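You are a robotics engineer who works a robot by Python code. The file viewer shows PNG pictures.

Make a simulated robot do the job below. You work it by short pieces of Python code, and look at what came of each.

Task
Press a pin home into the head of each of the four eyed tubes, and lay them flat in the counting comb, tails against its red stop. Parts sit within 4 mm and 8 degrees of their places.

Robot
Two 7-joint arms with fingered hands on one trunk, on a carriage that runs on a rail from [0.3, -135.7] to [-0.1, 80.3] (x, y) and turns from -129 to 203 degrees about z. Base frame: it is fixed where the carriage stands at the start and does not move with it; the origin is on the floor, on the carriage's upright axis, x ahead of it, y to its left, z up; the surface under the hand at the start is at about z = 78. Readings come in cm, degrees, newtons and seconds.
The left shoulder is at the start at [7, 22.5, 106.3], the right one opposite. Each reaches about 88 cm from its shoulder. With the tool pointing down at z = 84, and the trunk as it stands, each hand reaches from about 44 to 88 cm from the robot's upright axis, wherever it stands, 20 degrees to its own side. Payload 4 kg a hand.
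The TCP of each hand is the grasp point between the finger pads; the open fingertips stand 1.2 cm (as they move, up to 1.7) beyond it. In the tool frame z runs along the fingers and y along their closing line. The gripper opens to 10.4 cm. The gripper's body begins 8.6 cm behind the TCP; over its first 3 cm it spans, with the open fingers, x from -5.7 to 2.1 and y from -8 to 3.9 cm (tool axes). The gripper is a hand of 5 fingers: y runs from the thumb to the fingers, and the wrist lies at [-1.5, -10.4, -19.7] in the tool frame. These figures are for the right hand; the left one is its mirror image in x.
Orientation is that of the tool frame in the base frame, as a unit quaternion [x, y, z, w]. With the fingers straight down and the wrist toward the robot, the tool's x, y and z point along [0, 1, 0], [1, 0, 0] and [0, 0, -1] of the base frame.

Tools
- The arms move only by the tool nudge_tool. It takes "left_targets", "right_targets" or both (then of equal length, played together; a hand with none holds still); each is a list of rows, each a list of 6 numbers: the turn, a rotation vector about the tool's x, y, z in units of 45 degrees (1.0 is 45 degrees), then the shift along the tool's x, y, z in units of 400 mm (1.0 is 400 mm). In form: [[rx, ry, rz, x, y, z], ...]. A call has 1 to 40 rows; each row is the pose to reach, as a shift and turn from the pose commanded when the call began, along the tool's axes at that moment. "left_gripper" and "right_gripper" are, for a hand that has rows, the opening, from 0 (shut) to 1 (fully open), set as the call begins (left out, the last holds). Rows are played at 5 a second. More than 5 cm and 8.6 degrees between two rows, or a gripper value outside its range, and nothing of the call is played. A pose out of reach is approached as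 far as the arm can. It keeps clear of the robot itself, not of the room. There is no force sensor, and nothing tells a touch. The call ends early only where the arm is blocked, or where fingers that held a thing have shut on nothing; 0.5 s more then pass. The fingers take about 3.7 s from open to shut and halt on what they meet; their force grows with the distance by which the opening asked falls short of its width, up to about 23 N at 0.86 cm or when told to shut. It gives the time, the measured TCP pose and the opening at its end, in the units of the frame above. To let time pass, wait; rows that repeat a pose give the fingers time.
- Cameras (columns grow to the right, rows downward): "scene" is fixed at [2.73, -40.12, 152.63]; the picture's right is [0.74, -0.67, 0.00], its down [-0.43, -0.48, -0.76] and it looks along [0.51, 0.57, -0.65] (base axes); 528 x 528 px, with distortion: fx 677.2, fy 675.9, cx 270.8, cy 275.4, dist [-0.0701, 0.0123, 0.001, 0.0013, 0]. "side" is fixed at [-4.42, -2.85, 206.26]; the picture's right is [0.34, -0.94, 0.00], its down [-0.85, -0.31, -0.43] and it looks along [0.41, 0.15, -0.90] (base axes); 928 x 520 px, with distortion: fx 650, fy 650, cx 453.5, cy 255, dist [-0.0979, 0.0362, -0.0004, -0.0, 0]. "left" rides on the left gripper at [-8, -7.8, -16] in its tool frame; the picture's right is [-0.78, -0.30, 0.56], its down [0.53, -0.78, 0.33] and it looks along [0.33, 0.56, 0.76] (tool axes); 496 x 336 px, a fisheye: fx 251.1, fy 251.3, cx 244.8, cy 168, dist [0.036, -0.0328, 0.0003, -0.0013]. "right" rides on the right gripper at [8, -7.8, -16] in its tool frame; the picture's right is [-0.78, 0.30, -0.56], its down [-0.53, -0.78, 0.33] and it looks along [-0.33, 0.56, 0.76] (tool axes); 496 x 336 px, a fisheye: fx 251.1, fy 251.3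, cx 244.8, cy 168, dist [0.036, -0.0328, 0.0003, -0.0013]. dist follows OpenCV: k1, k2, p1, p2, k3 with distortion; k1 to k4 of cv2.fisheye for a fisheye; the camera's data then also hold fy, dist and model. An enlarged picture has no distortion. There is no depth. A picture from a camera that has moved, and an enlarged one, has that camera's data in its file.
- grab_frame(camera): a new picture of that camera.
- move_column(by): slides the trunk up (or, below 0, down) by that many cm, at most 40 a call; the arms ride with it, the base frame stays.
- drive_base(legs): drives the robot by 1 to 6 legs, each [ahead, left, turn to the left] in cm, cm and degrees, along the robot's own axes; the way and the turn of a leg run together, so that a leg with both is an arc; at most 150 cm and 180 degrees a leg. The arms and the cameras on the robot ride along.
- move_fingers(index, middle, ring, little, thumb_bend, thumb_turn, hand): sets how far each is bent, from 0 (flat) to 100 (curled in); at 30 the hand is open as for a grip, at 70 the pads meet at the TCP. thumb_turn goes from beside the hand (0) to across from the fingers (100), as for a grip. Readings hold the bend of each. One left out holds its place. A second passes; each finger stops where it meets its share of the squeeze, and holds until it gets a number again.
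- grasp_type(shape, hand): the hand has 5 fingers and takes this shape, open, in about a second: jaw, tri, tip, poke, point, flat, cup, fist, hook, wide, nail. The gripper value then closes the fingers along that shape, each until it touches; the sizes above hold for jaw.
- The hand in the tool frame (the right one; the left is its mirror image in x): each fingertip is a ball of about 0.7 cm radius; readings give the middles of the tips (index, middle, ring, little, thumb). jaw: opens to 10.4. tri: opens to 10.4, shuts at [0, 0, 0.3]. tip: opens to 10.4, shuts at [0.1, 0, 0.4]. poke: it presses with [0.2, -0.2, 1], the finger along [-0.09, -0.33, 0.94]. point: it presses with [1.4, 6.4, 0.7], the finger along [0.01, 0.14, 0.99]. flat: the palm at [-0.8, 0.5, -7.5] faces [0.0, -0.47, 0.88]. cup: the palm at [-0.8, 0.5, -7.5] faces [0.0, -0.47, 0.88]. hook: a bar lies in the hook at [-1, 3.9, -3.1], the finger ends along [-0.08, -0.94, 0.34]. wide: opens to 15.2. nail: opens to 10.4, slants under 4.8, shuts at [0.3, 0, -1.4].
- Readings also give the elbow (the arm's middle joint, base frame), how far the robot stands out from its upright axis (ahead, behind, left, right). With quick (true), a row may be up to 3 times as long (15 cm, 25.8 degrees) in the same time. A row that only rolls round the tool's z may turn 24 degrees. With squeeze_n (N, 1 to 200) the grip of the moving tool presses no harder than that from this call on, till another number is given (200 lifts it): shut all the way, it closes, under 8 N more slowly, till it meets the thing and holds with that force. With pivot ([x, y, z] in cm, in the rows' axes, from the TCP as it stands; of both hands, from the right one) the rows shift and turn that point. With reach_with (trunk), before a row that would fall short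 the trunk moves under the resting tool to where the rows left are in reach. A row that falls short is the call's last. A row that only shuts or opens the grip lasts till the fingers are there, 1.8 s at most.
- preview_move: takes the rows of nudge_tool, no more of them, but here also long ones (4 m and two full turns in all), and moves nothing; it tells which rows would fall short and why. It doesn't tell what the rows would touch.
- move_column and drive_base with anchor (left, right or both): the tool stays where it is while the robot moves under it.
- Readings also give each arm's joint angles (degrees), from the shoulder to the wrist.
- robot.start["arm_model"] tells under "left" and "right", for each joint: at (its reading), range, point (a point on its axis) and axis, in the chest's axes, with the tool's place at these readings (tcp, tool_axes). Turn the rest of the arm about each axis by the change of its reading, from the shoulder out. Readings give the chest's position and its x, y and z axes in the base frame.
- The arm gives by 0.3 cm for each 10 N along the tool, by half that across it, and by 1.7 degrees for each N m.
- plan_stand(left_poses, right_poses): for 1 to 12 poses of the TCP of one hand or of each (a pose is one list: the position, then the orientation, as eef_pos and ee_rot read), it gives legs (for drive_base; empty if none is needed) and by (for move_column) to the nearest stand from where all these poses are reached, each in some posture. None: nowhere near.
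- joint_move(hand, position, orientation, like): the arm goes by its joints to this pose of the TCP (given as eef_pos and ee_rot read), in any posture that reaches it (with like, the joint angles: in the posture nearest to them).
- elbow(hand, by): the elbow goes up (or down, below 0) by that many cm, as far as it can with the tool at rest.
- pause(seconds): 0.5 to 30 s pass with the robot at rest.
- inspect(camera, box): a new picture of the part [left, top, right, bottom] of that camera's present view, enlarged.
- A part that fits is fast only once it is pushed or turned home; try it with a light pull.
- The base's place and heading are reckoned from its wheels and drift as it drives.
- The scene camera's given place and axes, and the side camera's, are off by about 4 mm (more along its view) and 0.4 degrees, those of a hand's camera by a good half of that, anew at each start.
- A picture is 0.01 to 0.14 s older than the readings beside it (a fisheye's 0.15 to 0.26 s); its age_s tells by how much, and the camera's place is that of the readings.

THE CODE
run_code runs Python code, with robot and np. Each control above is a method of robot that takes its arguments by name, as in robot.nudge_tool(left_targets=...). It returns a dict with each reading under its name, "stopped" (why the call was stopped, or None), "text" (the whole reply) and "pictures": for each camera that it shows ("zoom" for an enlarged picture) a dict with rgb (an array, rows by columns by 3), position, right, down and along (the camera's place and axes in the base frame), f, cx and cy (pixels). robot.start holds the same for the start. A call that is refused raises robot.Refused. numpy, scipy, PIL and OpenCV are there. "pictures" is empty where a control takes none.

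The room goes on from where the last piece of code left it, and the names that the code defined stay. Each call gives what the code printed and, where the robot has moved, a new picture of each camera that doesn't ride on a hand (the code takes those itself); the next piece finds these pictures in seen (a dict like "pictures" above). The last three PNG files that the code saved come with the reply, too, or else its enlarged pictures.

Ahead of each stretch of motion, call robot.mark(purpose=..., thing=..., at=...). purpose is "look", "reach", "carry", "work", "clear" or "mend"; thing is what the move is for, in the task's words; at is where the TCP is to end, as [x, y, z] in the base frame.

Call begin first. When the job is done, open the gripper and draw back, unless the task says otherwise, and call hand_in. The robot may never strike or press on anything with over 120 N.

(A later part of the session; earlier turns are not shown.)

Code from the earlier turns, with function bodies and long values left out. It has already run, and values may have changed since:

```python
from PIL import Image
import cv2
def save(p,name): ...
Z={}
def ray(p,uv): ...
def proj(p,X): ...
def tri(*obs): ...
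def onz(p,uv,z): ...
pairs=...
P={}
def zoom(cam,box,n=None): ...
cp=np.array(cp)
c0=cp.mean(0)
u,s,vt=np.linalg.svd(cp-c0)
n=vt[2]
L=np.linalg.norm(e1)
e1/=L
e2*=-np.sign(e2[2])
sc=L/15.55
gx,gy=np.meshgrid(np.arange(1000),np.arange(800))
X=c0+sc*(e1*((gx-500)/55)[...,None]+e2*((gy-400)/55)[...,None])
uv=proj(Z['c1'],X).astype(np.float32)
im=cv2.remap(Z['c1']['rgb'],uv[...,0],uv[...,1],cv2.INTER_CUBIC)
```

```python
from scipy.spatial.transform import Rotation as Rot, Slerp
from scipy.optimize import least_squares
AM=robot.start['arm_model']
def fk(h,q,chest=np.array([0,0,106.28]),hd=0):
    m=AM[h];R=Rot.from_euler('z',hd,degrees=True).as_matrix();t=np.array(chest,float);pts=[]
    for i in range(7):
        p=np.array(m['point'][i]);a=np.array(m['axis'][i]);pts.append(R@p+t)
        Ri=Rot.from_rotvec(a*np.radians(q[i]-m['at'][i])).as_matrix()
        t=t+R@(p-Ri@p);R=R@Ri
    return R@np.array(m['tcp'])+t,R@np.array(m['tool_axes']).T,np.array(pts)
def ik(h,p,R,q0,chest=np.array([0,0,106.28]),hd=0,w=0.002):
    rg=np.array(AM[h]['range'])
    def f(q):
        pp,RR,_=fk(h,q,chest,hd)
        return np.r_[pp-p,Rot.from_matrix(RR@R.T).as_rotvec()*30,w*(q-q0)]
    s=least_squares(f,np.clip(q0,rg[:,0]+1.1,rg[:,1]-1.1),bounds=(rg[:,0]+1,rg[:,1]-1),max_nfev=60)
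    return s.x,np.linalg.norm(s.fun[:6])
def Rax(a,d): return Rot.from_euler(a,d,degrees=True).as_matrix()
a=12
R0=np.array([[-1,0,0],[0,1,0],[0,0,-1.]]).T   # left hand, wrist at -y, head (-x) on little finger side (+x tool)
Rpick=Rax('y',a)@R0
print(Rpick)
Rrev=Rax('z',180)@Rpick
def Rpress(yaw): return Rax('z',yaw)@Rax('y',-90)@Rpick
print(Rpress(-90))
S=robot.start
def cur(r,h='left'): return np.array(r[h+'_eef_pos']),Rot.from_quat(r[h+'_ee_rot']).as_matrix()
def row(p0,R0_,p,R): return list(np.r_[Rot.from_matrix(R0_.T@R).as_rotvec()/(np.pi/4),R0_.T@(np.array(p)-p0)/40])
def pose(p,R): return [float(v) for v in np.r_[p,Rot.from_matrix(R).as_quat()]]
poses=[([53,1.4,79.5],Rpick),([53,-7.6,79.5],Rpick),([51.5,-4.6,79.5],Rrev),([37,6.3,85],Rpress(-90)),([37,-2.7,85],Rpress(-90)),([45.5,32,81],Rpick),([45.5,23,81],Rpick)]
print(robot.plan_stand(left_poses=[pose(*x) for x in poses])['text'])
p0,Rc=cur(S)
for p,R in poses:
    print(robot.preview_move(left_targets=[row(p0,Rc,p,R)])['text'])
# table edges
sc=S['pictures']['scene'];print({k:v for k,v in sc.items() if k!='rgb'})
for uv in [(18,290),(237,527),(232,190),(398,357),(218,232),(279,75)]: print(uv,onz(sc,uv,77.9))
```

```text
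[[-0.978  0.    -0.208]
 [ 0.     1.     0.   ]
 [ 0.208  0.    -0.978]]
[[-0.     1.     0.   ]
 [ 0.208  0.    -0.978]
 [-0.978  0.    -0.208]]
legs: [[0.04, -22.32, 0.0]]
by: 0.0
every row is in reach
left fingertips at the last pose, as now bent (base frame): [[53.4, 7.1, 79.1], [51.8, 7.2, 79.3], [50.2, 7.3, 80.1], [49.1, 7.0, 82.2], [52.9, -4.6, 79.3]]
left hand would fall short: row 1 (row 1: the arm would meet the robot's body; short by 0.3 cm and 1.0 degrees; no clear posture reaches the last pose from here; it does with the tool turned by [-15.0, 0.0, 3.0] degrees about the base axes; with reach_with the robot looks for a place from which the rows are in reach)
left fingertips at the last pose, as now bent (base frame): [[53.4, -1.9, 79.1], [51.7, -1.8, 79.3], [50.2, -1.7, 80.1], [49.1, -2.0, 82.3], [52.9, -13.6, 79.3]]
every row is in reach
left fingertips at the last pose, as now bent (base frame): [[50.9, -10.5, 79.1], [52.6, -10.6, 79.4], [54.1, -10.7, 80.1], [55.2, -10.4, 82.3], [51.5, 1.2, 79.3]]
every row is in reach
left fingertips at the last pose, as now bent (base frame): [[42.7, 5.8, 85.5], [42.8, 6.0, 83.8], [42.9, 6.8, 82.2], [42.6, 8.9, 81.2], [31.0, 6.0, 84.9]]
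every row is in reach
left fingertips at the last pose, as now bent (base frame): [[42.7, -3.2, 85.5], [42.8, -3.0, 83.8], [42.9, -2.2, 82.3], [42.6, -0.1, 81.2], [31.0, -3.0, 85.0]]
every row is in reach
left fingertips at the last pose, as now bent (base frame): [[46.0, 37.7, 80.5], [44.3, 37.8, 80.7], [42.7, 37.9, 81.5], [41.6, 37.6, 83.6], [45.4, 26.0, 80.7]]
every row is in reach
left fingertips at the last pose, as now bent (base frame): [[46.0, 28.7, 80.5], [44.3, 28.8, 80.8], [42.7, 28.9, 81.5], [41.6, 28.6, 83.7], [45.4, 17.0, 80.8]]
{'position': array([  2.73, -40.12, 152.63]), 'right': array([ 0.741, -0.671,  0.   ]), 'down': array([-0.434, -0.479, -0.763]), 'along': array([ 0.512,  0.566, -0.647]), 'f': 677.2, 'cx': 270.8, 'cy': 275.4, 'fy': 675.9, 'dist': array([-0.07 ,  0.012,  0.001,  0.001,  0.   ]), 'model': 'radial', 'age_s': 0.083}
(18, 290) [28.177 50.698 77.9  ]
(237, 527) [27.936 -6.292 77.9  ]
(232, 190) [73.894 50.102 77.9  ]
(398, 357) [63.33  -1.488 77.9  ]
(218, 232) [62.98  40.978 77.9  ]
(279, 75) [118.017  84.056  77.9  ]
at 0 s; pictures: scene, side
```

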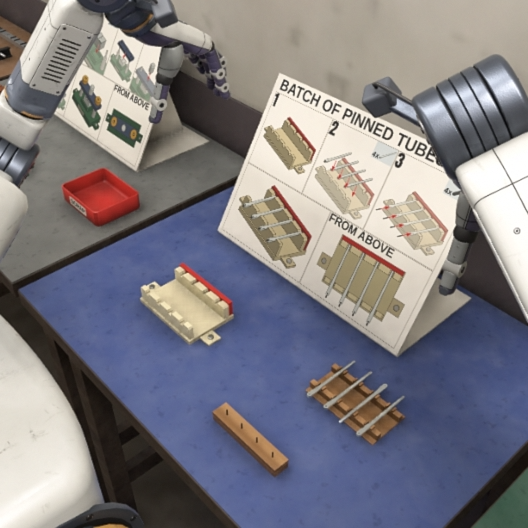

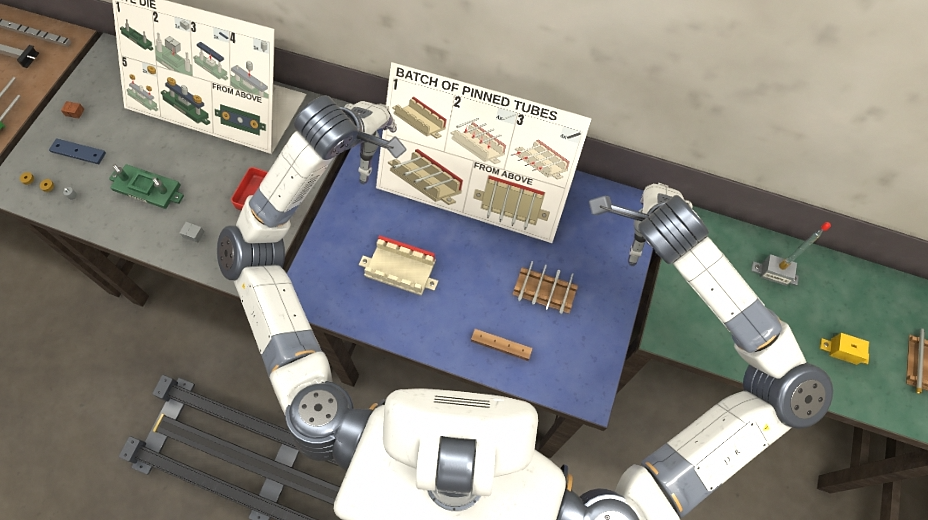

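```python
def segd(a,b,c,d):
    t=np.linspace(0,1,40)[:,None];A=a+(b-a)*t
    v=d-c;s=np.clip((A-c)@v/(v@v),0,1);return np.linalg.norm(A-(c+s[:,None]*v),axis=1).min()
CS=np.array([2.73,-40.12,152.63]);CD=np.array([-4.42,-2.85,206.26])
def track(h,q,pa,Ra,pb,Rb,chest,hd,n=10):
    sl=Slerp([0,1],Rot.from_matrix([Ra,Rb]));me=0
    for t in np.linspace(0,1,n+1)[1:]:
        q,e=ik(h,np.array(pa)*(1-t)+np.array(pb)*t,sl(t).as_matrix(),q,chest,hd);me=max(me,e)
    return q,me
qL0=np.array(S['left_joint angles']);qR0=np.array(S['right_joint angles'])
def test(y,hd,up,yaw=-90):
    chest=np.array([0,y,106.28+up]);q=qL0.copy();p,R,_=fk('left',q,chest,hd)
    pr,Rr,ptr=fk('right',qR0,chest,hd)
    print('---',y,hd,up,'right tcp',pr,'scene ray clear of right arm',[round(min(segd(CS,np.array(X),ptr[i],ptr[j]) for i,j in [(1,3),(3,5)]),1) for X in [(37,6,80),(37,-3,80),(48,-8,80),(57,-8,80),(45,28,80)]])
    seq=[('t1',[53,1.4,79.5],Rpick),('p1',[37,6.3,85],Rpress(yaw)),('c1',[45.5,32,81],Rpick),('t4',[53,-7.6,79.5],Rpick),('p4',[37,-2.7,85],Rpress(yaw)),('c4',[45.5,23,81],Rpick),('t3',[51.5,-4.6,79.5],Rrev),('p4',[37,-2.7,85],Rpress(yaw))]
    for n,pb,Rb in seq:
        q,e=track('left',q,p,R,pb,Rb,chest,hd);p,R=pb,Rb;pts=fk('left',q,chest,hd)[2]
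        print(n,q.round(0),round(e,2),'elb',pts[3].round(0),'wr',pts[5].round(0),'vis',[round(min(segd(C,np.array(pb,float),pts[i],pts[j]) for i,j in [(1,3),(3,5)]),0) for C in (CS,CD)])
for args in [(0,0,0),(0,0,12),(-12,0,10),(0,-25,8),(-10,-15,10)]: test(*args)
```

```text
--- 0 0 0 right tcp [ 53.941 -15.576 110.201] scene ray clear of right arm [np.float64(14.7), np.float64(11.5), np.float64(11.9), np.float64(11.6), np.float64(22.2)]
t1 [  92.   -4. -107.   63.   93. -114.  151.] 0.0 elb [ 41.  18. 107.] wr [56. -9. 99.] vis [np.float64(12.0), np.float64(6.0)]
p1 [ 18.  70. -59. 138. -39. -13. 171.] 0.98 elb [12. 54. 94.] wr [27. 26. 88.] vis [np.float64(22.0), np.float64(22.0)]
c1 [  96.   50. -107.  109.   79. -114.  144.] 2.8 elb [ 30.  47. 108.] wr [ 48.  22. 101.] vis [np.float64(12.0), np.float64(6.0)]
t4 [  90.  -22. -111.   39.   97. -114.  144.] 0.18 elb [ 38.   8. 106.] wr [ 56. -18.  99.] vis [np.float64(11.0), np.float64(4.0)]
p4 [ 53.  53. -97. 138. -35. -36. 171.] 0.0 elb [24. 48. 93.] wr [27. 17. 88.] vis [np.float64(22.0), np.float64(22.0)]
c4 [  96.   36. -107.  107.   87. -114.  155.] 2.72 elb [ 36.  41. 109.] wr [ 48.  13. 101.] vis [np.float64(12.0), np.float64(7.0)]
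t3 [  9. -22. -34. 115. 163.  98. 120.] 30.23 elb [13.  9. 76.] wr [35. -2. 97.] vis [np.float64(12.0), np.float64(8.0)]
p4 [-65. -22. -60. 143. 163.  33. 171.] 28.83 elb [-21.   8.  92.] wr [10.  1. 95.] vis [np.float64(23.0), np.float64(22.0)]
--- 0 0 12 right tcp [ 53.941 -15.576 122.201] scene ray clear of right arm [np.float64(7.3), np.float64(4.7), np.float64(5.2), np.float64(6.4), np.float64(13.4)]
t1 [  72.   -6.  -98.   52.   70. -112.  146.] 0.0 elb [ 39.  17. 108.] wr [56. -9. 99.] vis [np.float64(12.0), np.float64(6.0)]
p1 [-10.  50. -36. 120. -43.   6. 156.] 0.0 elb [ 4. 48. 96.] wr [27. 26. 88.] vis [np.float64(22.0), np.float64(22.0)]
c1 [  66.   48.  -88.  102.   58. -114.  141.] 0.0 elb [ 29.  46. 108.] wr [ 48.  22. 101.] vis [np.float64(12.0), np.float64(6.0)]
t4 [  69.  -22.  -90.   32.   60. -113.  141.] 1.33 elb [ 36.   8. 107.] wr [ 55. -17. 100.] vis [np.float64(11.0), np.float64(3.0)]
p4 [ 14.  46. -68. 119. -56. -15. 171.] 0.0 elb [14. 46. 94.] wr [27. 17. 88.] vis [np.float64(22.0), np.float64(22.0)]
c4 [  72.   35.  -97.   99.   67. -114.  153.] 0.0 elb [ 35.  40. 109.] wr [ 48.  13. 101.] vis [np.float64(12.0), np.float64(7.0)]
t3 [  3. -22. -29. 102. 163.  83. 117.] 26.14 elb [10.  9. 87.] wr [37. -4. 99.] vis [np.float64(10.0), np.float64(5.0)]
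p4 [-65. -22. -51. 143. 163.  39. 171.] 30.61 elb [-21.   8. 104.] wr [ 11.   2. 104.] vis [np.float64(23.0), np.float64(19.0)]
--- -12 0 10 right tcp [ 53.941 -27.576 120.201] scene ray clear of right arm [np.float64(16.9), np.float64(14.6), np.float64(14.9), np.float64(16.1), np.float64(22.2)]
t1 [  75.   15.  -97.   74.   69. -114.  147.] 0.0 elb [ 39.  17. 107.] wr [56. -9. 99.] vis [np.float64(12.0), np.float64(6.0)]
p1 [-29.  58.  -9. 117. -27.  24. 148.] 0.0 elb [-0. 39. 99.] wr [27. 26. 88.] vis [np.float64(22.0), np.float64(20.0)]
c1 [-65. 138.  21. 100.  84. -72. 138.] 0.0 elb [ 31.  33. 126.] wr [ 48.  22. 101.] vis [np.float64(13.0), np.float64(7.0)]
t4 [-65. 146.  49. 113.  95. -74. 156.] 21.41 elb [ 34.  28. 127.] wr [ 46.   3. 111.] vis [np.float64(24.0), np.float64(12.0)]
p4 [-15.  54. -29. 123. -43.   9. 159.] 17.65 elb [ 3. 37. 96.] wr [27. 17. 88.] vis [np.float64(22.0), np.float64(22.0)]
c4 [  67.   52.  -88.  103.   58. -114.  137.] 0.0 elb [ 28.  36. 108.] wr [ 48.  13. 101.] vis [np.float64(12.0), np.float64(5.0)]
t3 [  9.  32. -60. 119. 163.  48. 171.] 25.66 elb [13. 27. 87.] wr [27. -1. 88.] vis [np.float64(19.0), np.float64(19.0)]
p4 [-65. -22. -45. 143. 163.  34. 171.] 34.67 elb [-20.  -4. 102.] wr [ 11.  -8. 101.] vis [np.float64(17.0), np.float64(20.0)]
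--- 0 -25 8 right tcp [ 42.304 -36.913 118.201] scene ray clear of right arm [np.float64(18.6), np.float64(16.9), np.float64(13.6), np.float64(11.9), np.float64(20.7)]
t1 [  80.   34. -101.   88.   86. -112.  168.] 0.0 elb [ 49.  21. 109.] wr [56. -9. 99.] vis [np.float64(13.0), np.float64(10.0)]
p1 [-58.  29.  14. 133. -49.  17. 156.] 3.03 elb [ 1. 43. 97.] wr [27. 26. 88.] vis [np.float64(22.0), np.float64(17.0)]
c1 [ -10.   82.  -12.  122.   61. -114.  145.] 4.27 elb [ 31.  47. 109.] wr [ 48.  22. 101.] vis [np.float64(12.0), np.float64(6.0)]
t4 [  78.   19.  -98.   73.   87. -114.  167.] 0.06 elb [ 49.  12. 107.] wr [ 56. -18.  99.] vis [np.float64(13.0), np.float64(9.0)]
p4 [-41.  45. -15. 136. -66. -12. 171.] 1.05 elb [13. 45. 94.] wr [27. 17. 88.] vis [np.float64(22.0), np.float64(22.0)]
c4 [  64.   73.  -87.  122.   73. -114.  162.] 5.7 elb [ 39.  42. 109.] wr [ 48.  13. 101.] vis [np.float64(12.0), np.float64(8.0)]
t3 [ -4.  25. -40. 130. 163.  67. 171.] 23.73 elb [21. 30. 83.] wr [29.  0. 92.] vis [np.float64(17.0), np.float64(16.0)]
p4 [-65. -22. -44. 143. 163.  18. 171.] 35.29 elb [-15.  16. 100.] wr [12. -1. 98.] vis [np.float64(20.0), np.float64(20.0)]
--- -10 -15 10 right tcp [ 48.071 -39.006 120.201] scene ray clear of right arm [np.float64(19.7), np.float64(17.9), np.float64(19.0), np.float64(20.0), np.float64(24.2)]
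t1 [  75.   34.  -97.   88.   75. -113.  158.] 0.0 elb [ 44.  20. 108.] wr [56. -9. 99.] vis [np.float64(13.0), np.float64(8.0)]
p1 [  75.   91. -146.  122.   66.   49.   64.] 2.7 elb [ 22.  43. 114.] wr [27. 26. 88.] vis [np.float64(22.0), np.float64(14.0)]
c1 [-53. 146. -15. 111.  94. -46. 147.] 10.07 elb [ 40.  23. 132.] wr [ 48.  22. 101.] vis [np.float64(13.0), np.float64(3.0)]
t4 [-65. 146.  41. 108. 102. -76. 162.] 13.83 elb [ 43.  20. 127.] wr [ 51.  -4. 108.] vis [np.float64(19.0), np.float64(11.0)]
p4 [-45.  46.  -3. 128. -26.  10. 136.] 10.44 elb [ 4. 37. 98.] wr [27. 17. 88.] vis [np.float64(22.0), np.float64(18.0)]
c4 [-63. 123.  24. 115.  80. -84. 154.] 1.45 elb [ 37.  33. 123.] wr [ 48.  13. 101.] vis [np.float64(12.0), np.float64(8.0)]
t3 [ -7.  37. -43. 128. 163.  52. 171.] 23.55 elb [16. 29. 88.] wr [28. -0. 90.] vis [np.float64(18.0), np.float64(18.0)]
p4 [-65. -22. -40. 143. 163.  25. 171.] 37.09 elb [-18.   4. 102.] wr [12. -8. 99.] vis [np.float64(17.0), np.float64(18.0)]
at 0 s; pictures: none, as the robot has not moved
```

```python
last=S
def zoom(cam,box,n=None):
    r=robot.inspect(camera=cam,box=[float(b) for b in box]); p=r['pictures']['zoom']; p['cam']=cam
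    p['epoch']=EPOCH
    if cam in('left','right'): p['tool']=cur(last,cam)
    else: p['tool']=cur(last,'left')
    if n: Z[n]=p; save(p,n+'.png')
    return p
EPOCH=0
for n in ['pins','tubes','comb','card','c1','h1','h2','p3','p4']: Z[n]['cam']='scene'
for n in ['pins2','tubes2','comb2','card2','c2']: Z[n]['cam']='side'
zoom('left',[325,215,440,310],'Lcomb');zoom('right',[40,175,140,265],'Rrack');zoom('right',[0,245,75,310],'Rpins')
print({k:v for k,v in Z['Lcomb'].items() if k!='rgb'},Z['Lcomb']['rgb'].shape)
print({k:v for k,v in Z['Rpins'].items() if k!='rgb'})
```

```text
{'position': array([ 45.62,  24.28, 125.74]), 'right': array([-0.295, -0.777, -0.557]), 'down': array([-0.777,  0.534, -0.334]), 'along': array([ 0.556,  0.334, -0.761]), 'f': 609.7, 'cx': -203.6, 'cy': -65.9, 'age_s': 0.226, 'cam': 'left', 'epoch': 0, 'tool': (array([ 53.51,  32.41, 109.78]), array([[-0.001,  1.   , -0.   ],
       [ 1.   ,  0.001,  0.003],
       [ 0.003,  0.   , -1.   ]]))} (496, 496, 3)
{'position': array([ 46.14,  -7.44, 126.17]), 'right': array([ 0.297, -0.776,  0.557]), 'down': array([-0.777, -0.535, -0.332]), 'along': array([ 0.555, -0.334, -0.762]), 'f': 280.0, 'cx': 600.3, 'cy': -104.7, 'age_s': 0.173, 'cam': 'right', 'epoch': 0, 'tool': (array([ 53.98, -15.56, 110.21]), array([[ 0.,  1.,  0.],
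       [ 1.,  0.,  0.],
       [ 0.,  0., -1.]]))}
at 0 s; pictures: Lcomb.png, Rrack.png, Rpins.png
```

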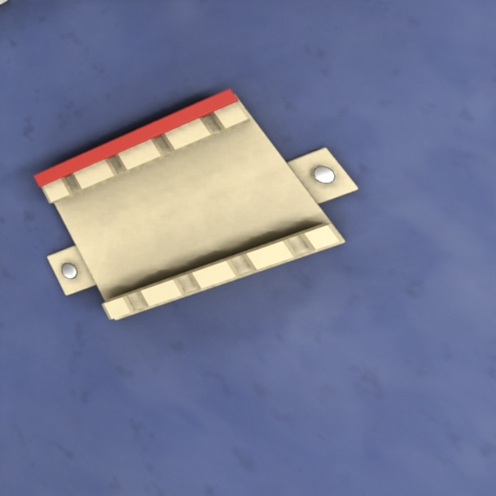

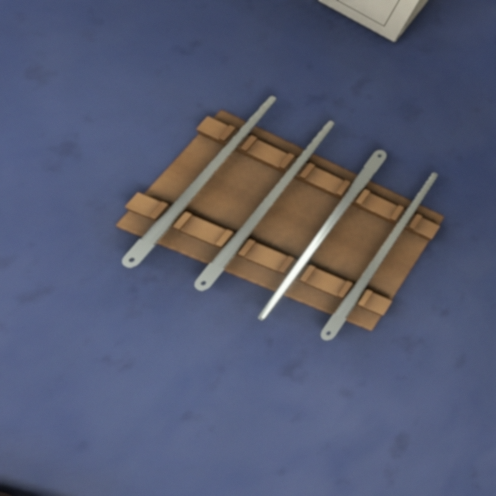

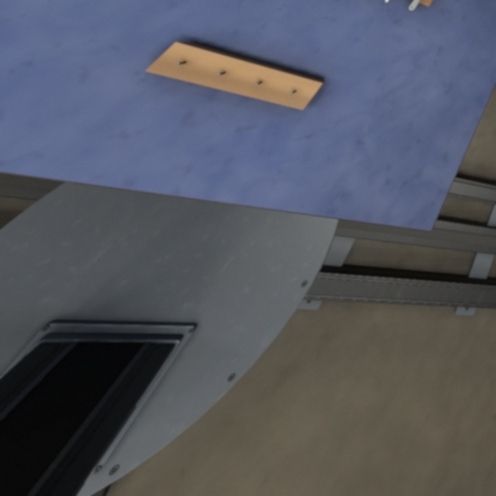

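```python
FIX={c:S['pictures'][c] for c in('scene','side')}
MNT={}
for h in('left','right'):
    p,R=cur(S,h);c=Z[h+'0'];MNT[h]=(R.T@(c['position']-p),R.T@np.array([c['right'],c['down'],c['along']]).T)
def rawproj(cam,X):
    if cam in FIX:
        c=FIX[cam];o=c['position'];Rc=np.array([c['right'],c['down'],c['along']]).T
    else:
        c=Z[cam+'0'];p,R=cur(last,cam);o=p+R@MNT[cam][0];Rc=R@MNT[cam][1]
    d=(np.atleast_2d(X)-o)@Rc;K=np.array([[c['f'],0,c['cx']],[0,c['fy'],c['cy']],[0,0,1.]])
    if cam in FIX: uv=cv2.projectPoints(d,np.zeros(3),np.zeros(3),K,np.array(c['dist']))[0]
    else: uv=cv2.fisheye.projectPoints(d[None],np.zeros(3),np.zeros(3),K,np.array(c['dist']))[0]
    return uv.reshape(-1,2),np.linalg.norm(d,axis=1),c
def look(cam,X,half,n=None,up=1):
    uv,d,c=rawproj(cam,np.array(X,float));u,v=uv[0];s=half*c['f']/d[0];H,W=c['rgb'].shape[:2]
    p=zoom(cam,[max(0,u-s),max(0,v-s),min(W,u+s),min(H,v+s)],n)
    if n and up>1: Image.fromarray(p['rgb']).resize((p['rgb'].shape[1]*up,p['rgb'].shape[0]*up),Image.BICUBIC).save(n+'.png')
    return p
look('left',[45.5,27.5,79],7.5,'Lcomb',2);look('right',[52,-3,79],6.5,'Rrack',2);look('right',[37.5,1.5,79],5,'Rpins',2)
for n in['Lcomb','Rrack','Rpins']: print(Z[n]['f'],Z[n]['rgb'].shape)
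```

```text
871.5 (496, 496, 3)
1056.1 (496, 496, 3)
640.6 (496, 496, 3)
at 0 s; pictures: Lcomb.png, Rrack.png, Rpins.png
```

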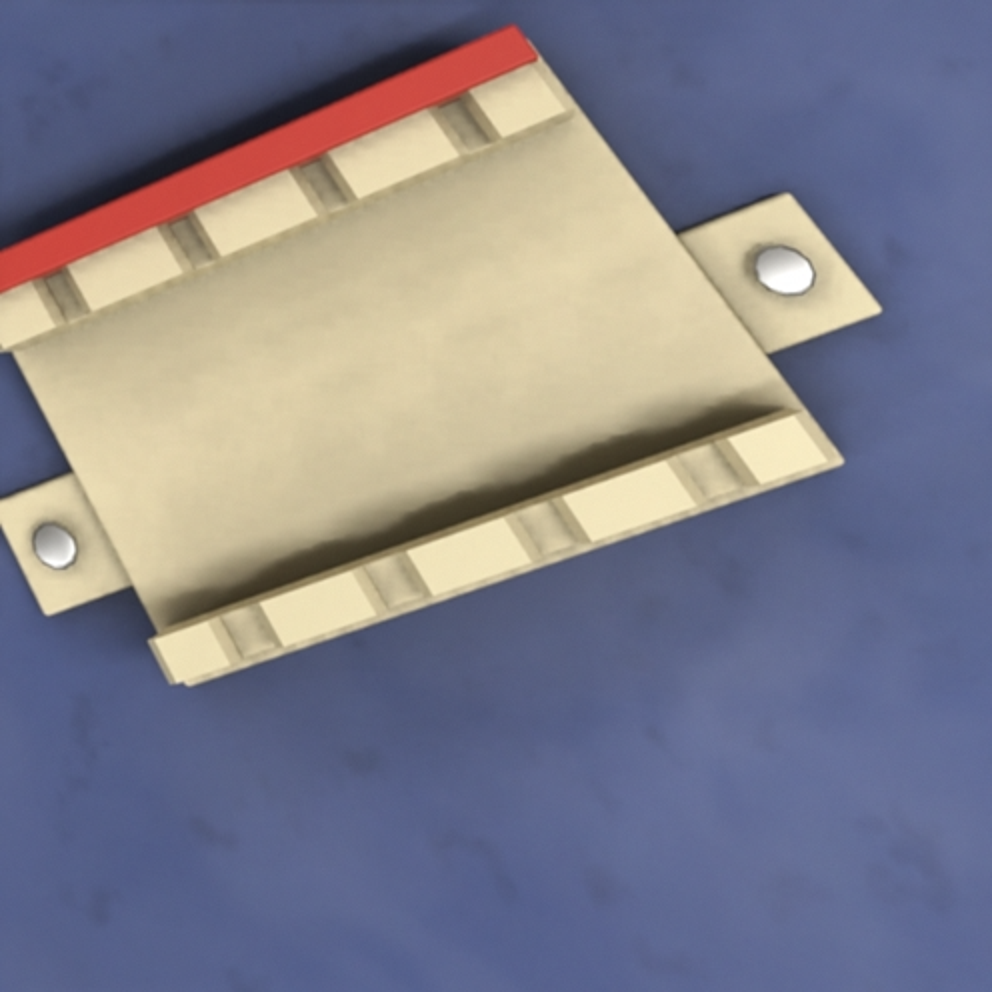

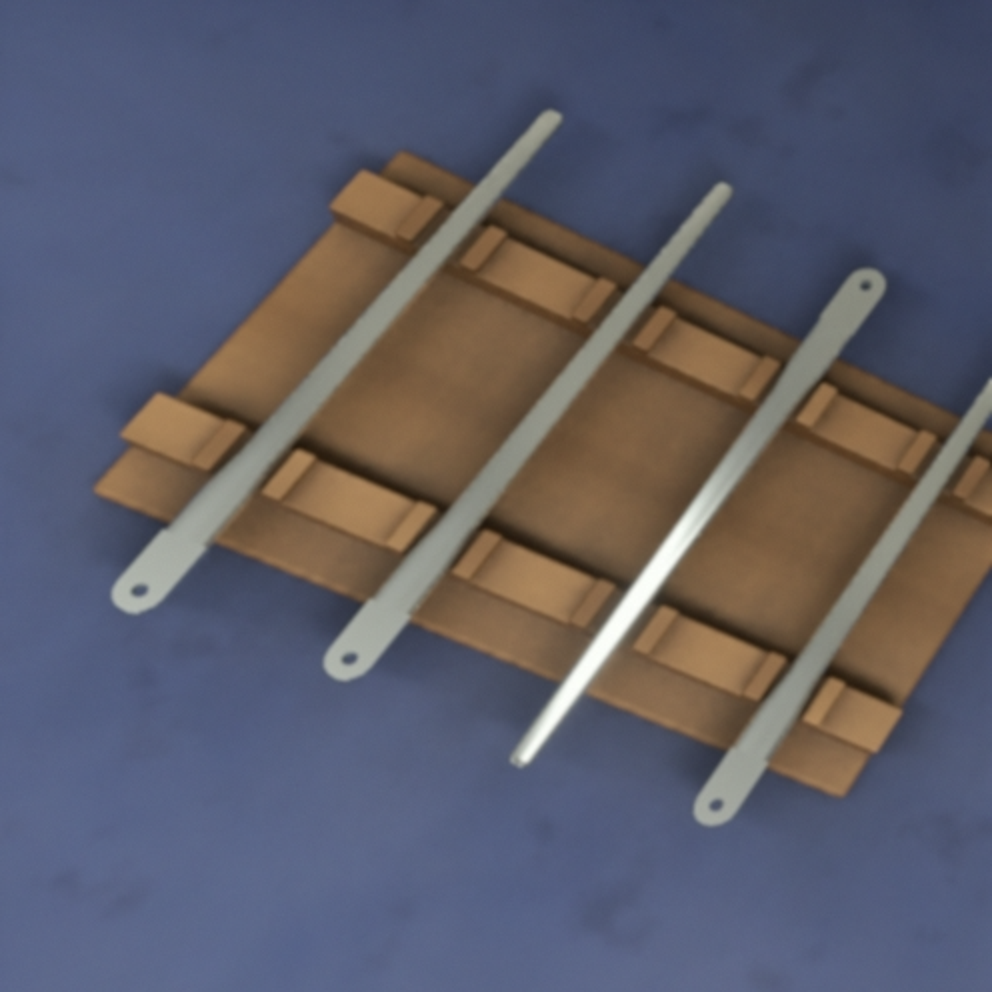

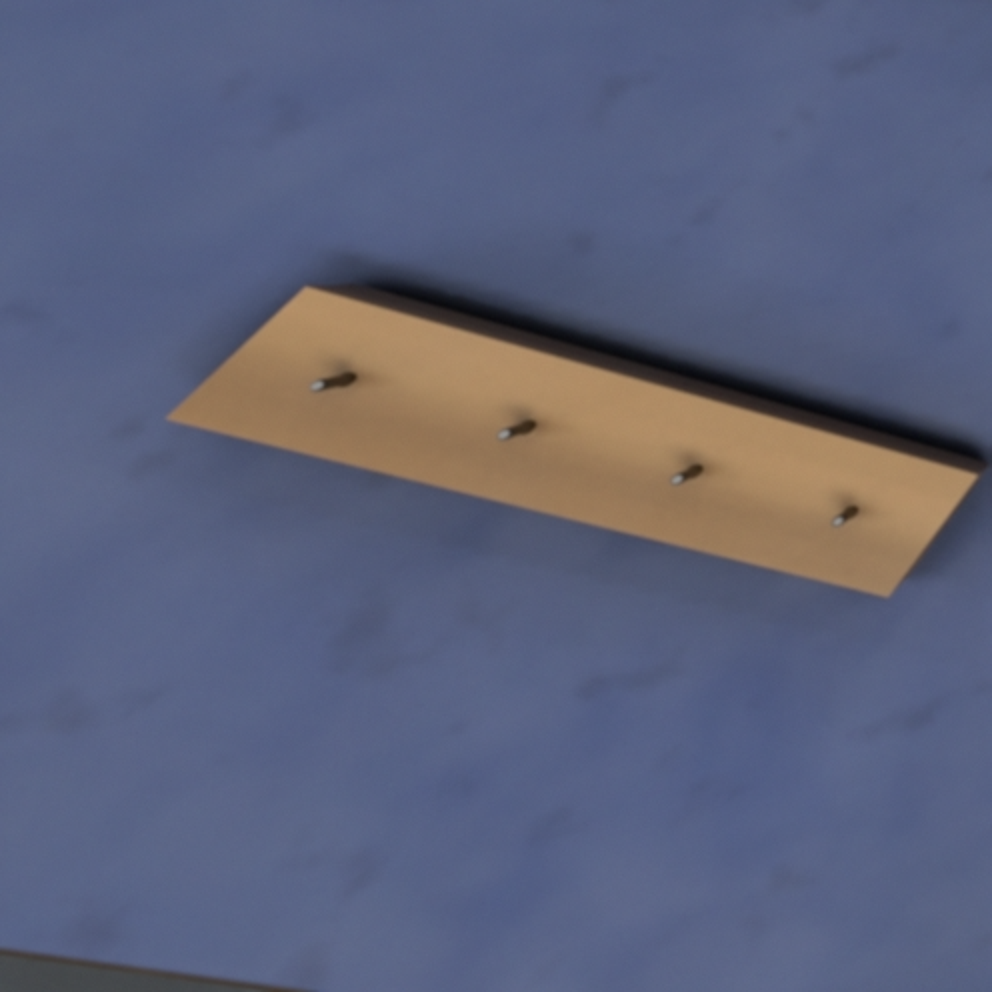

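```python
OBS=[]  # (landmark,pic,uv,sigma px)
for k,(a_,u,b_,v) in pairs.items():
    s=3 if k[:4] in('tail','rack','base') or k=='blkCb' or k[:3]=='red' else 1
    OBS+=[(k,a_,u,s),(k,b_,v,s)]
def add(pic,up=1,s=1,**kw):
    for k,uv in kw.items(): OBS.append((k,pic,((uv[0]+.5)/up-.5,(uv[1]+.5)/up-.5),s))
add('Lcomb',2,1,bolt1=(55,546),bolt2=(785,270),earA=(789,192),earB=(883,310),earC=(48,616));add('Lcomb',2,1.5,redC=(515,24),redD=(538,59))
add('comb',1,2,earA=(417,425),earB=(362,459));add('comb2',1,2,earA=(740,377),earB=(713,447),earC=(167,263))
add('Rrack',2,.7,eye1=(139,590),eye2=(349.5,658.5),eye3=(866,286),eye4=(716,805));add('Rrack',2,2,rackB=(93,490),rackA=(843,797))
add('Rpins',2,.7,blkA=(306,286),blkB=(166,418),blkC=(889,598),blkD=(979,475),pin1t=(318,386),pin2t=(503.5,434.5),pin3t=(677.5,479.5),pin4t=(838,521))
SAMEZ=[['pin1b','pin2b','pin3b','pin4b','blkA','blkB','blkC','blkD'],['pin1t','pin2t','pin3t','pin4t'],['eye1','eye2','eye3','eye4'],['redA','redB','redC','redD'],['bolt1','bolt2'],['earA','earB','earC'],['rackA','rackB'],['baseA','baseB']]
DIST=[('pin1b','pin4b',9.0),('blkA','blkD',12.4),('blkB','blkC',12.4),('bolt1','bolt2',15.6)]
CAL={c:np.zeros(6) for c in('scene','side','left','right','ep0')}
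def corr(p,C=None,extra=None):
    C=C or CAL;c=C[p['cam']];Rc=np.array([p['right'],p['down'],p['along']]).T
    o=p['position']+Rc@c[:3];Rc=Rc@Rot.from_rotvec(np.radians(c[3:])).as_matrix()
    if p['cam'] in('left','right'):
        if extra is not None:
            Re=Rot.from_rotvec(np.radians(extra[3:])).as_matrix();t=p['tool'][0];o=t+Re@(o-t)+extra[:3];Rc=Re@Rc
        if p['epoch']<EPOCH:
            e=C['ep0'];Re=Rot.from_rotvec(np.radians(e[3:])).as_matrix();o=Re@o+e[:3];Rc=Re@Rc
    q=dict(p);q.update(position=o,right=Rc[:,0],down=Rc[:,1],along=Rc[:,2]);return q
TOBS=[] # (tool point, pic, uv, sigma) : known points of the left hand
def BA(show=True):
    global EX
    names=sorted({o[0] for o in OBS})
    for k in names:
        if k not in P: P[k]=tri(*[(corr(Z[o[1]]),o[2]) for o in OBS if o[0]==k])[0]
    pics=sorted({o[1] for o in OBS+TOBS});key=lambda n:tuple(Z[n]['tool'][0]) if Z[n]['cam'] in('left','right') else None
    grp=sorted({key(n) for n in pics}-{None});cn=list(CAL)
    sig=dict(scene=[.3,.3,.5,.3,.3,.3],side=[.3,.3,.5,.3,.3,.3],left=[.17,.17,.25,.17,.17,.17],right=[.17,.17,.25,.17,.17,.17],ep0=[.2,.3,.05,.01,.01,.2])
    def un(x):
        C={c:x[6*i:6*i+6] for i,c in enumerate(cn)};o=6*len(cn)
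        E={g:x[o+6*i:o+6*i+6] for i,g in enumerate(grp)};o+=6*len(grp)
        return C,E,{k:x[o+3*i:o+3*i+3] for i,k in enumerate(names)}
    def f(x):
        C,E,L=un(x);cp={n:corr(Z[n],C,E.get(key(n))) for n in pics}
        r=[(proj(cp[n],L[k])-uv)/s for k,n,uv,s in OBS]
        r+=[(proj(corr(Z[n],C),Z[n]['tool'][0]+Z[n]['tool'][1]@np.array(t))-uv)/s for t,n,uv,s in TOBS]
        r+=[C[c]/sig[c] for c in cn]+[E[g]/[.03,.03,.03,.08,.08,.08] for g in grp]
        for g in SAMEZ:
            z=np.array([L[k][2] for k in g]);r.append((z-z.mean())/.01)
        r.append([(np.linalg.norm(L[a]-L[b])-d)/.02 for a,b,d in DIST])
        return np.concatenate(r)
    x0=np.concatenate([CAL[c] for c in cn]+[np.zeros(6*len(grp))]+[P[k] for k in names])
    s=least_squares(f,x0,loss='soft_l1',f_scale=2);C,EX,L=un(s.x);CAL.update(C);P.update(L)
    r=s.fun[:2*len(OBS+TOBS)].reshape(-1,2);print('rms',np.sqrt((r**2).mean()),[(o[0],o[1],rr.round(1)) for o,rr in zip(OBS+TOBS,r) if np.abs(rr).max()>2])
    sd=un(np.sqrt(np.diag(np.linalg.inv(s.jac.T@s.jac))))
    for c in cn: print(c,CAL[c],sd[0][c])
    if show:
        for k in names: print(k,P[k],sd[2][k].round(2))
BA()
```

```text
rms 0.25250565288810034 []
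scene [ 0.05  -0.079  0.454 -0.146  0.271 -0.107] [0.203 0.216 0.2   0.134 0.122 0.132]
side [ 0.104  0.047 -0.043 -0.103  0.098 -0.084] [0.259 0.26  0.216 0.12  0.118 0.119]
left [ 0.09  -0.036 -0.399 -0.011  0.123  0.   ] [0.15  0.143 0.226 0.152 0.163 0.142]
right [-0.145 -0.086  0.037  0.044 -0.044  0.081] [0.148 0.146 0.18  0.146 0.14  0.138]
ep0 [ 0. -0. -0.  0. -0.  0.] [0.2  0.3  0.05 0.01 0.01 0.2 ]
baseA [42.053 20.764 78.515] [0.2  0.19 0.27]
baseB [42.001 33.947 78.515] [0.21 0.2  0.27]
blkA [38.347  7.554 79.492] [0.17 0.15 0.18]
blkB [35.947  7.543 79.49 ] [0.17 0.15 0.18]
blkC [35.949 -4.854 79.493] [0.17 0.15 0.18]
blkCb [35.981 -4.865 77.95 ] [0.19 0.17 0.26]
blkD [38.352 -4.849 79.491] [0.17 0.15 0.18]
bolt1 [45.156 35.163 78.574] [0.19 0.16 0.2 ]
bolt2 [45.144 19.558 78.573] [0.18 0.16 0.2 ]
earA [46.343 18.576 78.214] [0.18 0.16 0.21]
earB [43.988 18.573 78.214] [0.18 0.16 0.21]
earC [43.973 36.133 78.214] [0.19 0.17 0.21]
eye1 [47.669  0.867 79.661] [0.17 0.16 0.19]
eye2 [47.868 -2.136 79.661] [0.17 0.16 0.19]
eye3 [56.625 -5.136 79.661] [0.18 0.16 0.19]
eye4 [47.866 -8.14  79.66 ] [0.17 0.16 0.19]
pin1b [37.127  5.838 79.492] [0.17 0.15 0.18]
pin1t [37.151  5.85  80.482] [0.17 0.15 0.18]
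pin2b [37.127  2.834 79.493] [0.17 0.15 0.18]
pin2t [37.149  2.856 80.483] [0.17 0.15 0.18]
pin3b [37.125 -0.167 79.492] [0.17 0.15 0.18]
pin3t [37.151 -0.15  80.481] [0.17 0.15 0.18]
pin4b [37.129 -3.165 79.492] [0.17 0.15 0.18]
pin4t [37.158 -3.139 80.482] [0.17 0.15 0.18]
rackA [48.78  -9.918 78.143] [0.18 0.17 0.22]
rackB [48.768  2.614 78.143] [0.18 0.17 0.22]
redA [50.731 33.753 81.32 ] [0.21 0.19 0.22]
redB [50.001 33.722 81.32 ] [0.21 0.18 0.22]
redC [50.74  20.98  81.321] [0.18 0.16 0.22]
redD [50.016 20.981 81.32 ] [0.19 0.16 0.22]
tail1 [56.969  0.885 79.554] [0.23 0.18 0.32]
tail2 [57.181 -2.103 79.533] [0.24 0.18 0.32]
tail3 [47.385 -5.148 79.559] [0.22 0.17 0.31]
tail4 [57.113 -8.131 79.608] [0.24 0.18 0.32]
at 0 s; pictures: none, as the robot has not moved
```

```python
RG=np.array(AM['left']['range'])
def sols(p,R,chest,hd=0,n=40,seed=0):
    rs=np.random.RandomState(seed);out=[]
    for i in range(n):
        q0=np.array([rs.uniform(-20,100),rs.uniform(0,90),rs.uniform(-120,0),rs.uniform(40,130),rs.uniform(-120,120),rs.uniform(-100,100),rs.uniform(-150,150)])
        q,e=ik('left',np.array(p,float),R,q0,chest,hd)
        if e<.02: out.append(q)
    return sorted(out,key=lambda q:(q[5]>0,fk('left',q,chest,hd)[2][3][2]))
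chest=np.array([0,-12,118.3])
for n,p,R in [('t1',[52.7,.9,79.7],Rpick),('t4',[52.7,-8.1,79.7],Rpick),('p1',[37.1,7,85],Rpress(-90)),('c1',[45.5,32,81],Rpick),('t3',[51.5,-5.1,79.7],Rrev)]:
    print(n);lz=-1
    for q in sols(p,R,chest):
        e=fk('left',q,chest)[2][3]
        if abs(e[2]-lz)>2.5: print('  ',q.round(0),e.round(0));lz=e[2]
```

```text
t1
   [  71.   14.  -94.   72.   66. -114.  146.] [ 39.  17. 107.]
   [  79.   12. -107.   72.   78. -106.  149.] [ 40.  16. 111.]
   [  99.   -3. -146.   72.  113.  -80.  146.] [ 41.   8. 122.]
   [  71.   14.  -94.   72. -114.  114.  -34.] [ 39.  17. 107.]
   [  86.    9. -119.   72.  -92.   98.  -30.] [ 41.  14. 115.]
   [  97.   -0. -141.   72.  -72.   83.  -32.] [ 41.   9. 121.]
t4
   [  72.   -1.  -95.   59.   68. -114.  147.] [ 39.   8. 107.]
   [  78.   -2. -107.   59.   81. -107.  149.] [ 40.   7. 111.]
   [  90.   -9. -133.   59.  107.  -92.  148.] [ 40.   3. 117.]
   [  72.   -1.  -95.   59. -112.  114.  -33.] [ 39.   8. 107.]
   [  84.   -5. -120.   59.  -86.  100.  -30.] [ 40.   6. 114.]
   [  90.   -9. -131.   59.  -75.   93.  -31.] [ 40.   4. 117.]
   [  95.  -15. -146.   59.  -59.   85.  -35.] [ 40.   0. 120.]
p1
   [-17.  -0.  30. 113.  87. -82.   2.] [-1. 11. 85.]
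   [-27.  24.  13. 113. 106. -54.  -2.] [-5. 25. 90.]
   [-29.  33.   7. 113. 115. -45.  -6.] [-5. 29. 93.]
   [-26.  60. -15. 113. 163. -26. -43.] [  1.  40. 102.]
   [ -15.   71.  -34.  113. -163.  -26.  -72.] [  6.  42. 106.]
   [  14.   77.  -69.  113. -139.  -31.  -92.] [ 10.  43. 109.]
   [  74.   73. -138.  113. -117.  -44. -108.] [ 17.  43. 114.]
   [-24.  63. -19. 113.  -6.  25. 128.] [  2.  41. 103.]
   [-17.  70. -31. 113.  14.  25. 111.] [  5.  42. 106.]
   [  5.  76. -58. 113.  36.  29.  92.] [  9.  43. 109.]
   [  42.   78. -100.  113.   51.   36.   80.] [ 13.  43. 111.]
c1
   [  19.    6.   14.   99.  -42. -113.   53.] [20. 14. 87.]
   [  42.   57.  -56.   99.   39. -114.  116.] [ 21.  38. 104.]
   [  55.   61.  -75.   99.   48. -108.  123.] [ 22.  39. 108.]
   [  75.   61. -101.   99.   58. -100.  129.] [ 25.  39. 113.]
   [  92.   57. -124.   99.   66.  -92.  134.] [ 27.  38. 118.]
   [  19.    8.   12.   99.  141.  114. -126.] [20. 15. 87.]
   [  42.   57.  -56.   99. -141.  114.  -64.] [ 21.  38. 104.]
   [  64.   61.  -87.   99. -127.  105.  -54.] [ 23.  39. 111.]
   [  84.   60. -113.   99. -118.   96.  -49.] [ 26.  39. 115.]
   [  96.   55. -130.   99. -111.   89.  -45.] [ 28.  38. 119.]
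   [ 105.   50. -144.   99. -105.   81.  -43.] [ 30.  36. 123.]
t3
   [  18.  -14.    4.   98.   23. -104.  -87.] [19.  2. 88.]
   [ 26.  20. -30.  98.  56. -80. -58.] [23. 21. 90.]
   [ 31.  27. -40.  98.  62. -72. -54.] [24. 25. 93.]
   [ 37.  32. -50.  98.  67. -65. -50.] [26. 27. 96.]
   [ 45.  37. -61.  98.  72. -58. -47.] [28. 29. 99.]
   [ 52.  39. -71.  98.  76. -51. -45.] [ 29.  30. 102.]
   [  78.   39. -107.   98.   91.  -30.  -41.] [ 34.  31. 112.]
   [  91.   34. -125.   98.  104.  -18.  -45.] [ 36.  28. 118.]
   [  46.   37.  -63.   98. -107.   57.  133.] [28. 30. 99.]
   [  60.   41.  -82.   98. -100.   45.  137.] [ 31.  31. 105.]
   [  80.   39. -109.   98.  -88.   29.  139.] [ 34.  30. 113.]
   [  95.   32. -131.   98.  -67.   14.  130.] [ 37.  27. 119.]
   [ 100.   27. -140.   98.  -40.    8.  108.] [ 38.  25. 122.]
at 0 s; pictures: none, as the robot has not moved
```

```python
robot.mark(purpose='reach',thing='first eyed tube',at=[53.5,20.4,121.8])
r=robot.move_column(by=12)
r=robot.drive_base(legs=[[0,-12,0]]);EPOCH=1
last=robot.grasp_type(shape='tri',hand='left');print(last['text'])
p,R=cur(last)
look('left',p+R@np.array([0,0,-1.]),9,'Lh',2)
look('side',p+R@np.array([0,0,-6.]),12,'Sh')
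```

```text
t: 4.7
left_eef_pos: [53.38, 20.34, 121.67]
left_ee_rot: [0.706, 0.708, 0.001, -0.001]
left_width: 10.23
left_shape: tri
left_bend: [31.0, 30.0, 94.0, 92.0, 30.0, 97.0]
left_fingertips: [[-0.77, 5.79, 0.24], [0.86, 5.85, 0.42], [2.47, -0.66, -5.38], [3.66, -0.85, -5.65], [-0.13, -6.01, 0.2]]
left_joint angles: [78.9, 49.0, -28.1, 102.9, 63.5, -115.1, 31.3]
left_elbow: [29.67, 35.64, 115.68]
right_eef_pos: [54.01, -27.7, 122.22]
right_ee_rot: [0.707, 0.707, 0.0, 0.0]
right_width: 10.39
right_shape: jaw
right_bend: [30.0, 30.0, 30.0, 30.0, 30.0, 97.0]
right_fingertips: [[0.61, 5.79, 0.26], [-1.13, 5.9, 0.38], [-2.8, 5.9, -0.04], [-4.31, 5.72, -1.93], [0.05, -5.91, 0.15]]
right_joint angles: [101.4, 38.5, -61.4, 103.8, -107.0, 105.7, -122.1]
right_elbow: [34.14, -54.22, 124.96]
trunk travel left (down, up): [-67.7, 26.3]
robot x, y, heading: [-0.05, -12.21, 0.1]
stands out: [61.6, 22.8, 114.4, 145.6]
chest position: [0.01, -12.06, 118.25]
chest axes: [[1.0, -0.0001, 0.0], [0.0001, 1.0, -0.0001], [0.0, 0.0001, 1.0]]
at 5 s; pictures: scene, side, Lh.png, Sh.png
```

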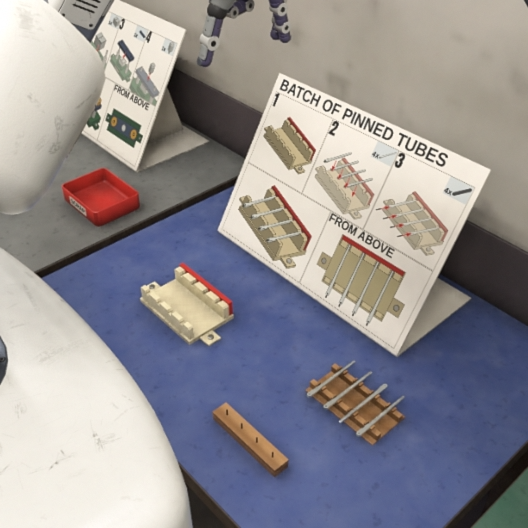

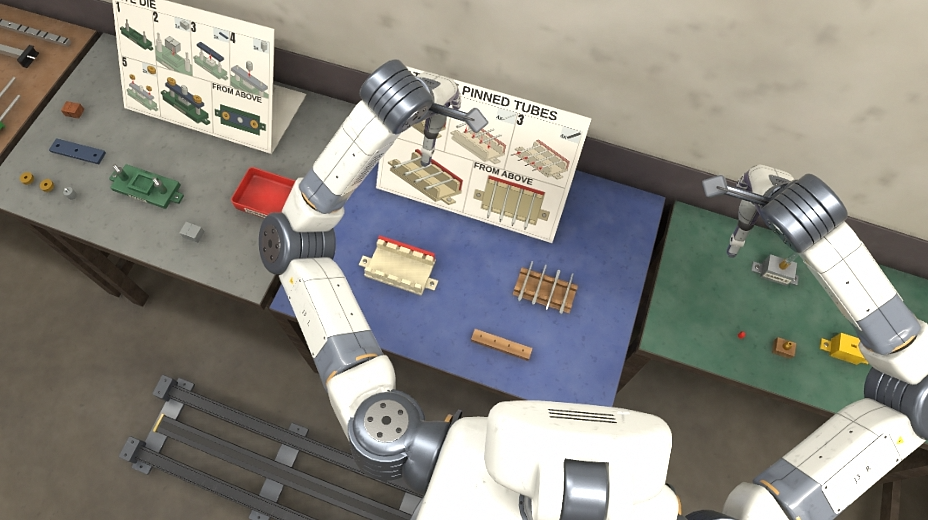

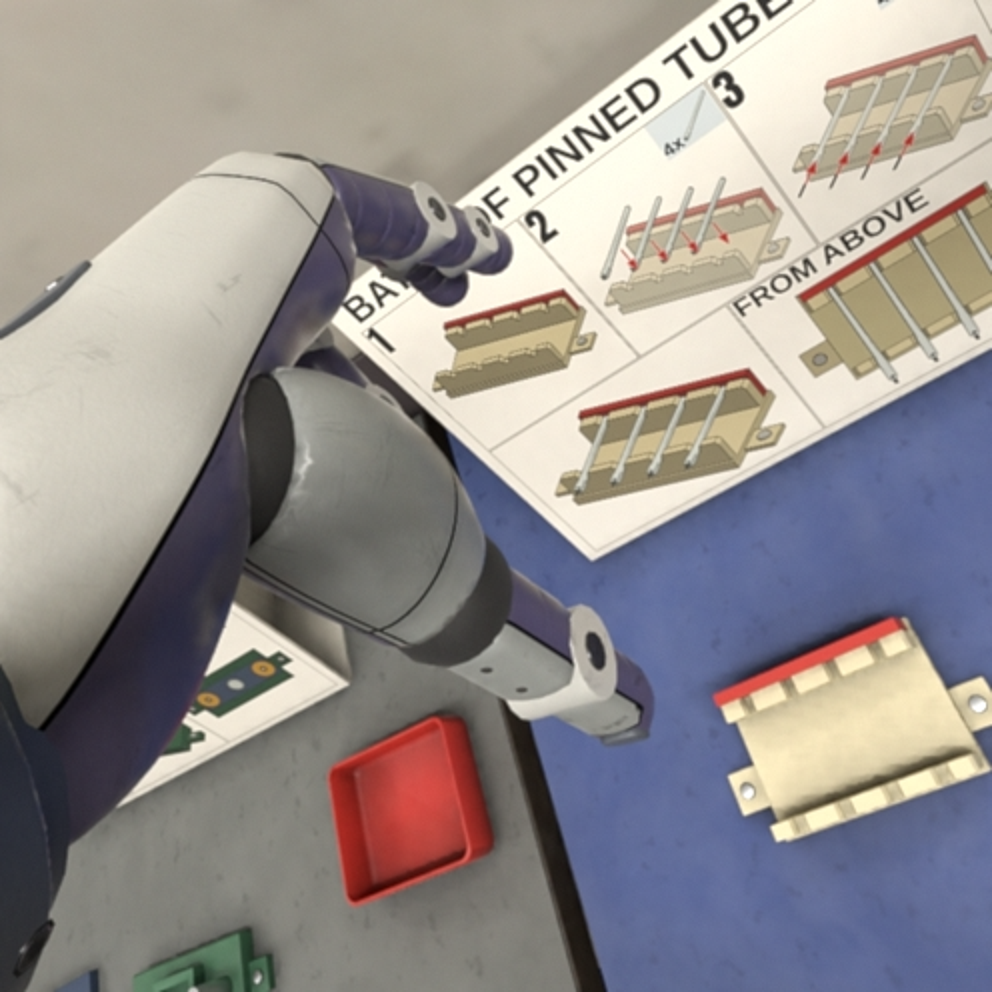

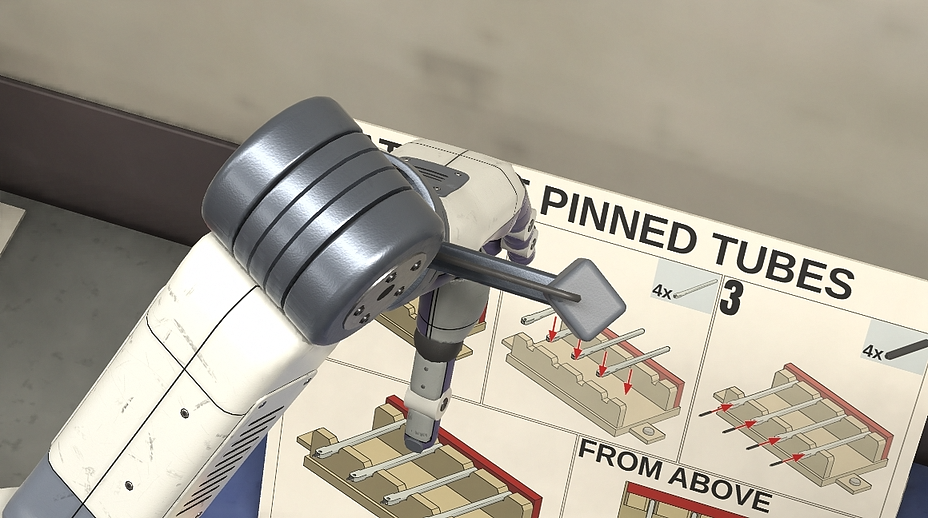

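```python
look('left',[45.5,27.8,79],8.5,'Lcomb1',2);look('left',[52,-2,79],6,'Lrack1',2);look('left',[37.5,2.5,79],5,'Lpins1',2)
TILT=10
Rpick=Rax('y',TILT)@R0;Rrev=Rax('z',180)@Rpick
from scipy.interpolate import PchipInterpolator
def plan(p0,Rs,wps,v=3.5,w=7.0,vend=None):
    # wps: list of (p,R); smooth path sampled with eased speed
    ps=np.array([p0]+[np.array(x[0],float) for x in wps]);Rs_=Rot.from_matrix([Rs]+[x[1] for x in wps])
    c=np.array([max(np.linalg.norm(ps[i+1]-ps[i])/v,np.degrees((Rs_[i].inv()*Rs_[i+1]).magnitude())/w,1e-3) for i in range(len(wps))])
    T=np.r_[0,np.cumsum(c)];fp=PchipInterpolator(T,ps);sl=Slerp(T,Rs_)
    n=int(np.ceil(T[-1]))+(2 if T[-1]>2 else 0)
    wt=np.minimum(1,np.minimum(np.arange(1,n+1),np.arange(n,0,-1))/3.) if n>3 else np.ones(n)
    ts=np.minimum(np.cumsum(wt)/wt.sum()*T[-1],T[-1])
    return [(fp(t),sl(t).as_matrix()) for t in ts]
CMD=cur(last)
def go(wps,v=3.5,w=7.0,grip=None,preview=False,hold=0,**kw):
    global CMD,last
    path=plan(*CMD,wps,v,w);path+=[path[-1]]*hold
    rows=[row(*CMD,p,R) for p,R in path]
    if preview: print(len(rows),robot.preview_move(left_targets=rows)['text']);return
    if grip is not None: kw['left_gripper']=grip
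    last=robot.nudge_tool(left_targets=rows,**kw);CMD=path[-1];report()
def report():
    p,R=cur(last)
    print('t',last['t'],'stopped',last['stopped'],'pos',p,'err',p-CMD[0],np.degrees(Rot.from_matrix(R@CMD[1].T).as_rotvec()).round(2),'w',last['left_width'])
    print('  q',last['left_joint angles'],'elb',last['left_elbow'],'chest z',last['chest position'][2],'tips',[last['left_fingertips'][i] for i in(0,1,4)])
go([([52.7,0.9,83.0],Rpick)],preview=True)
```

```text
15 every row is in reach
left fingertips at the last pose, as now bent (base frame): [[53.5, 6.5, 82.6], [51.8, 6.6, 82.8], [51.2, 0.0, 88.8], [50.0, -0.2, 89.2], [52.7, -5.3, 82.9]]
at 5 s; pictures: scene, side, Lcomb1.png, Lrack1.png, Lpins1.png
```

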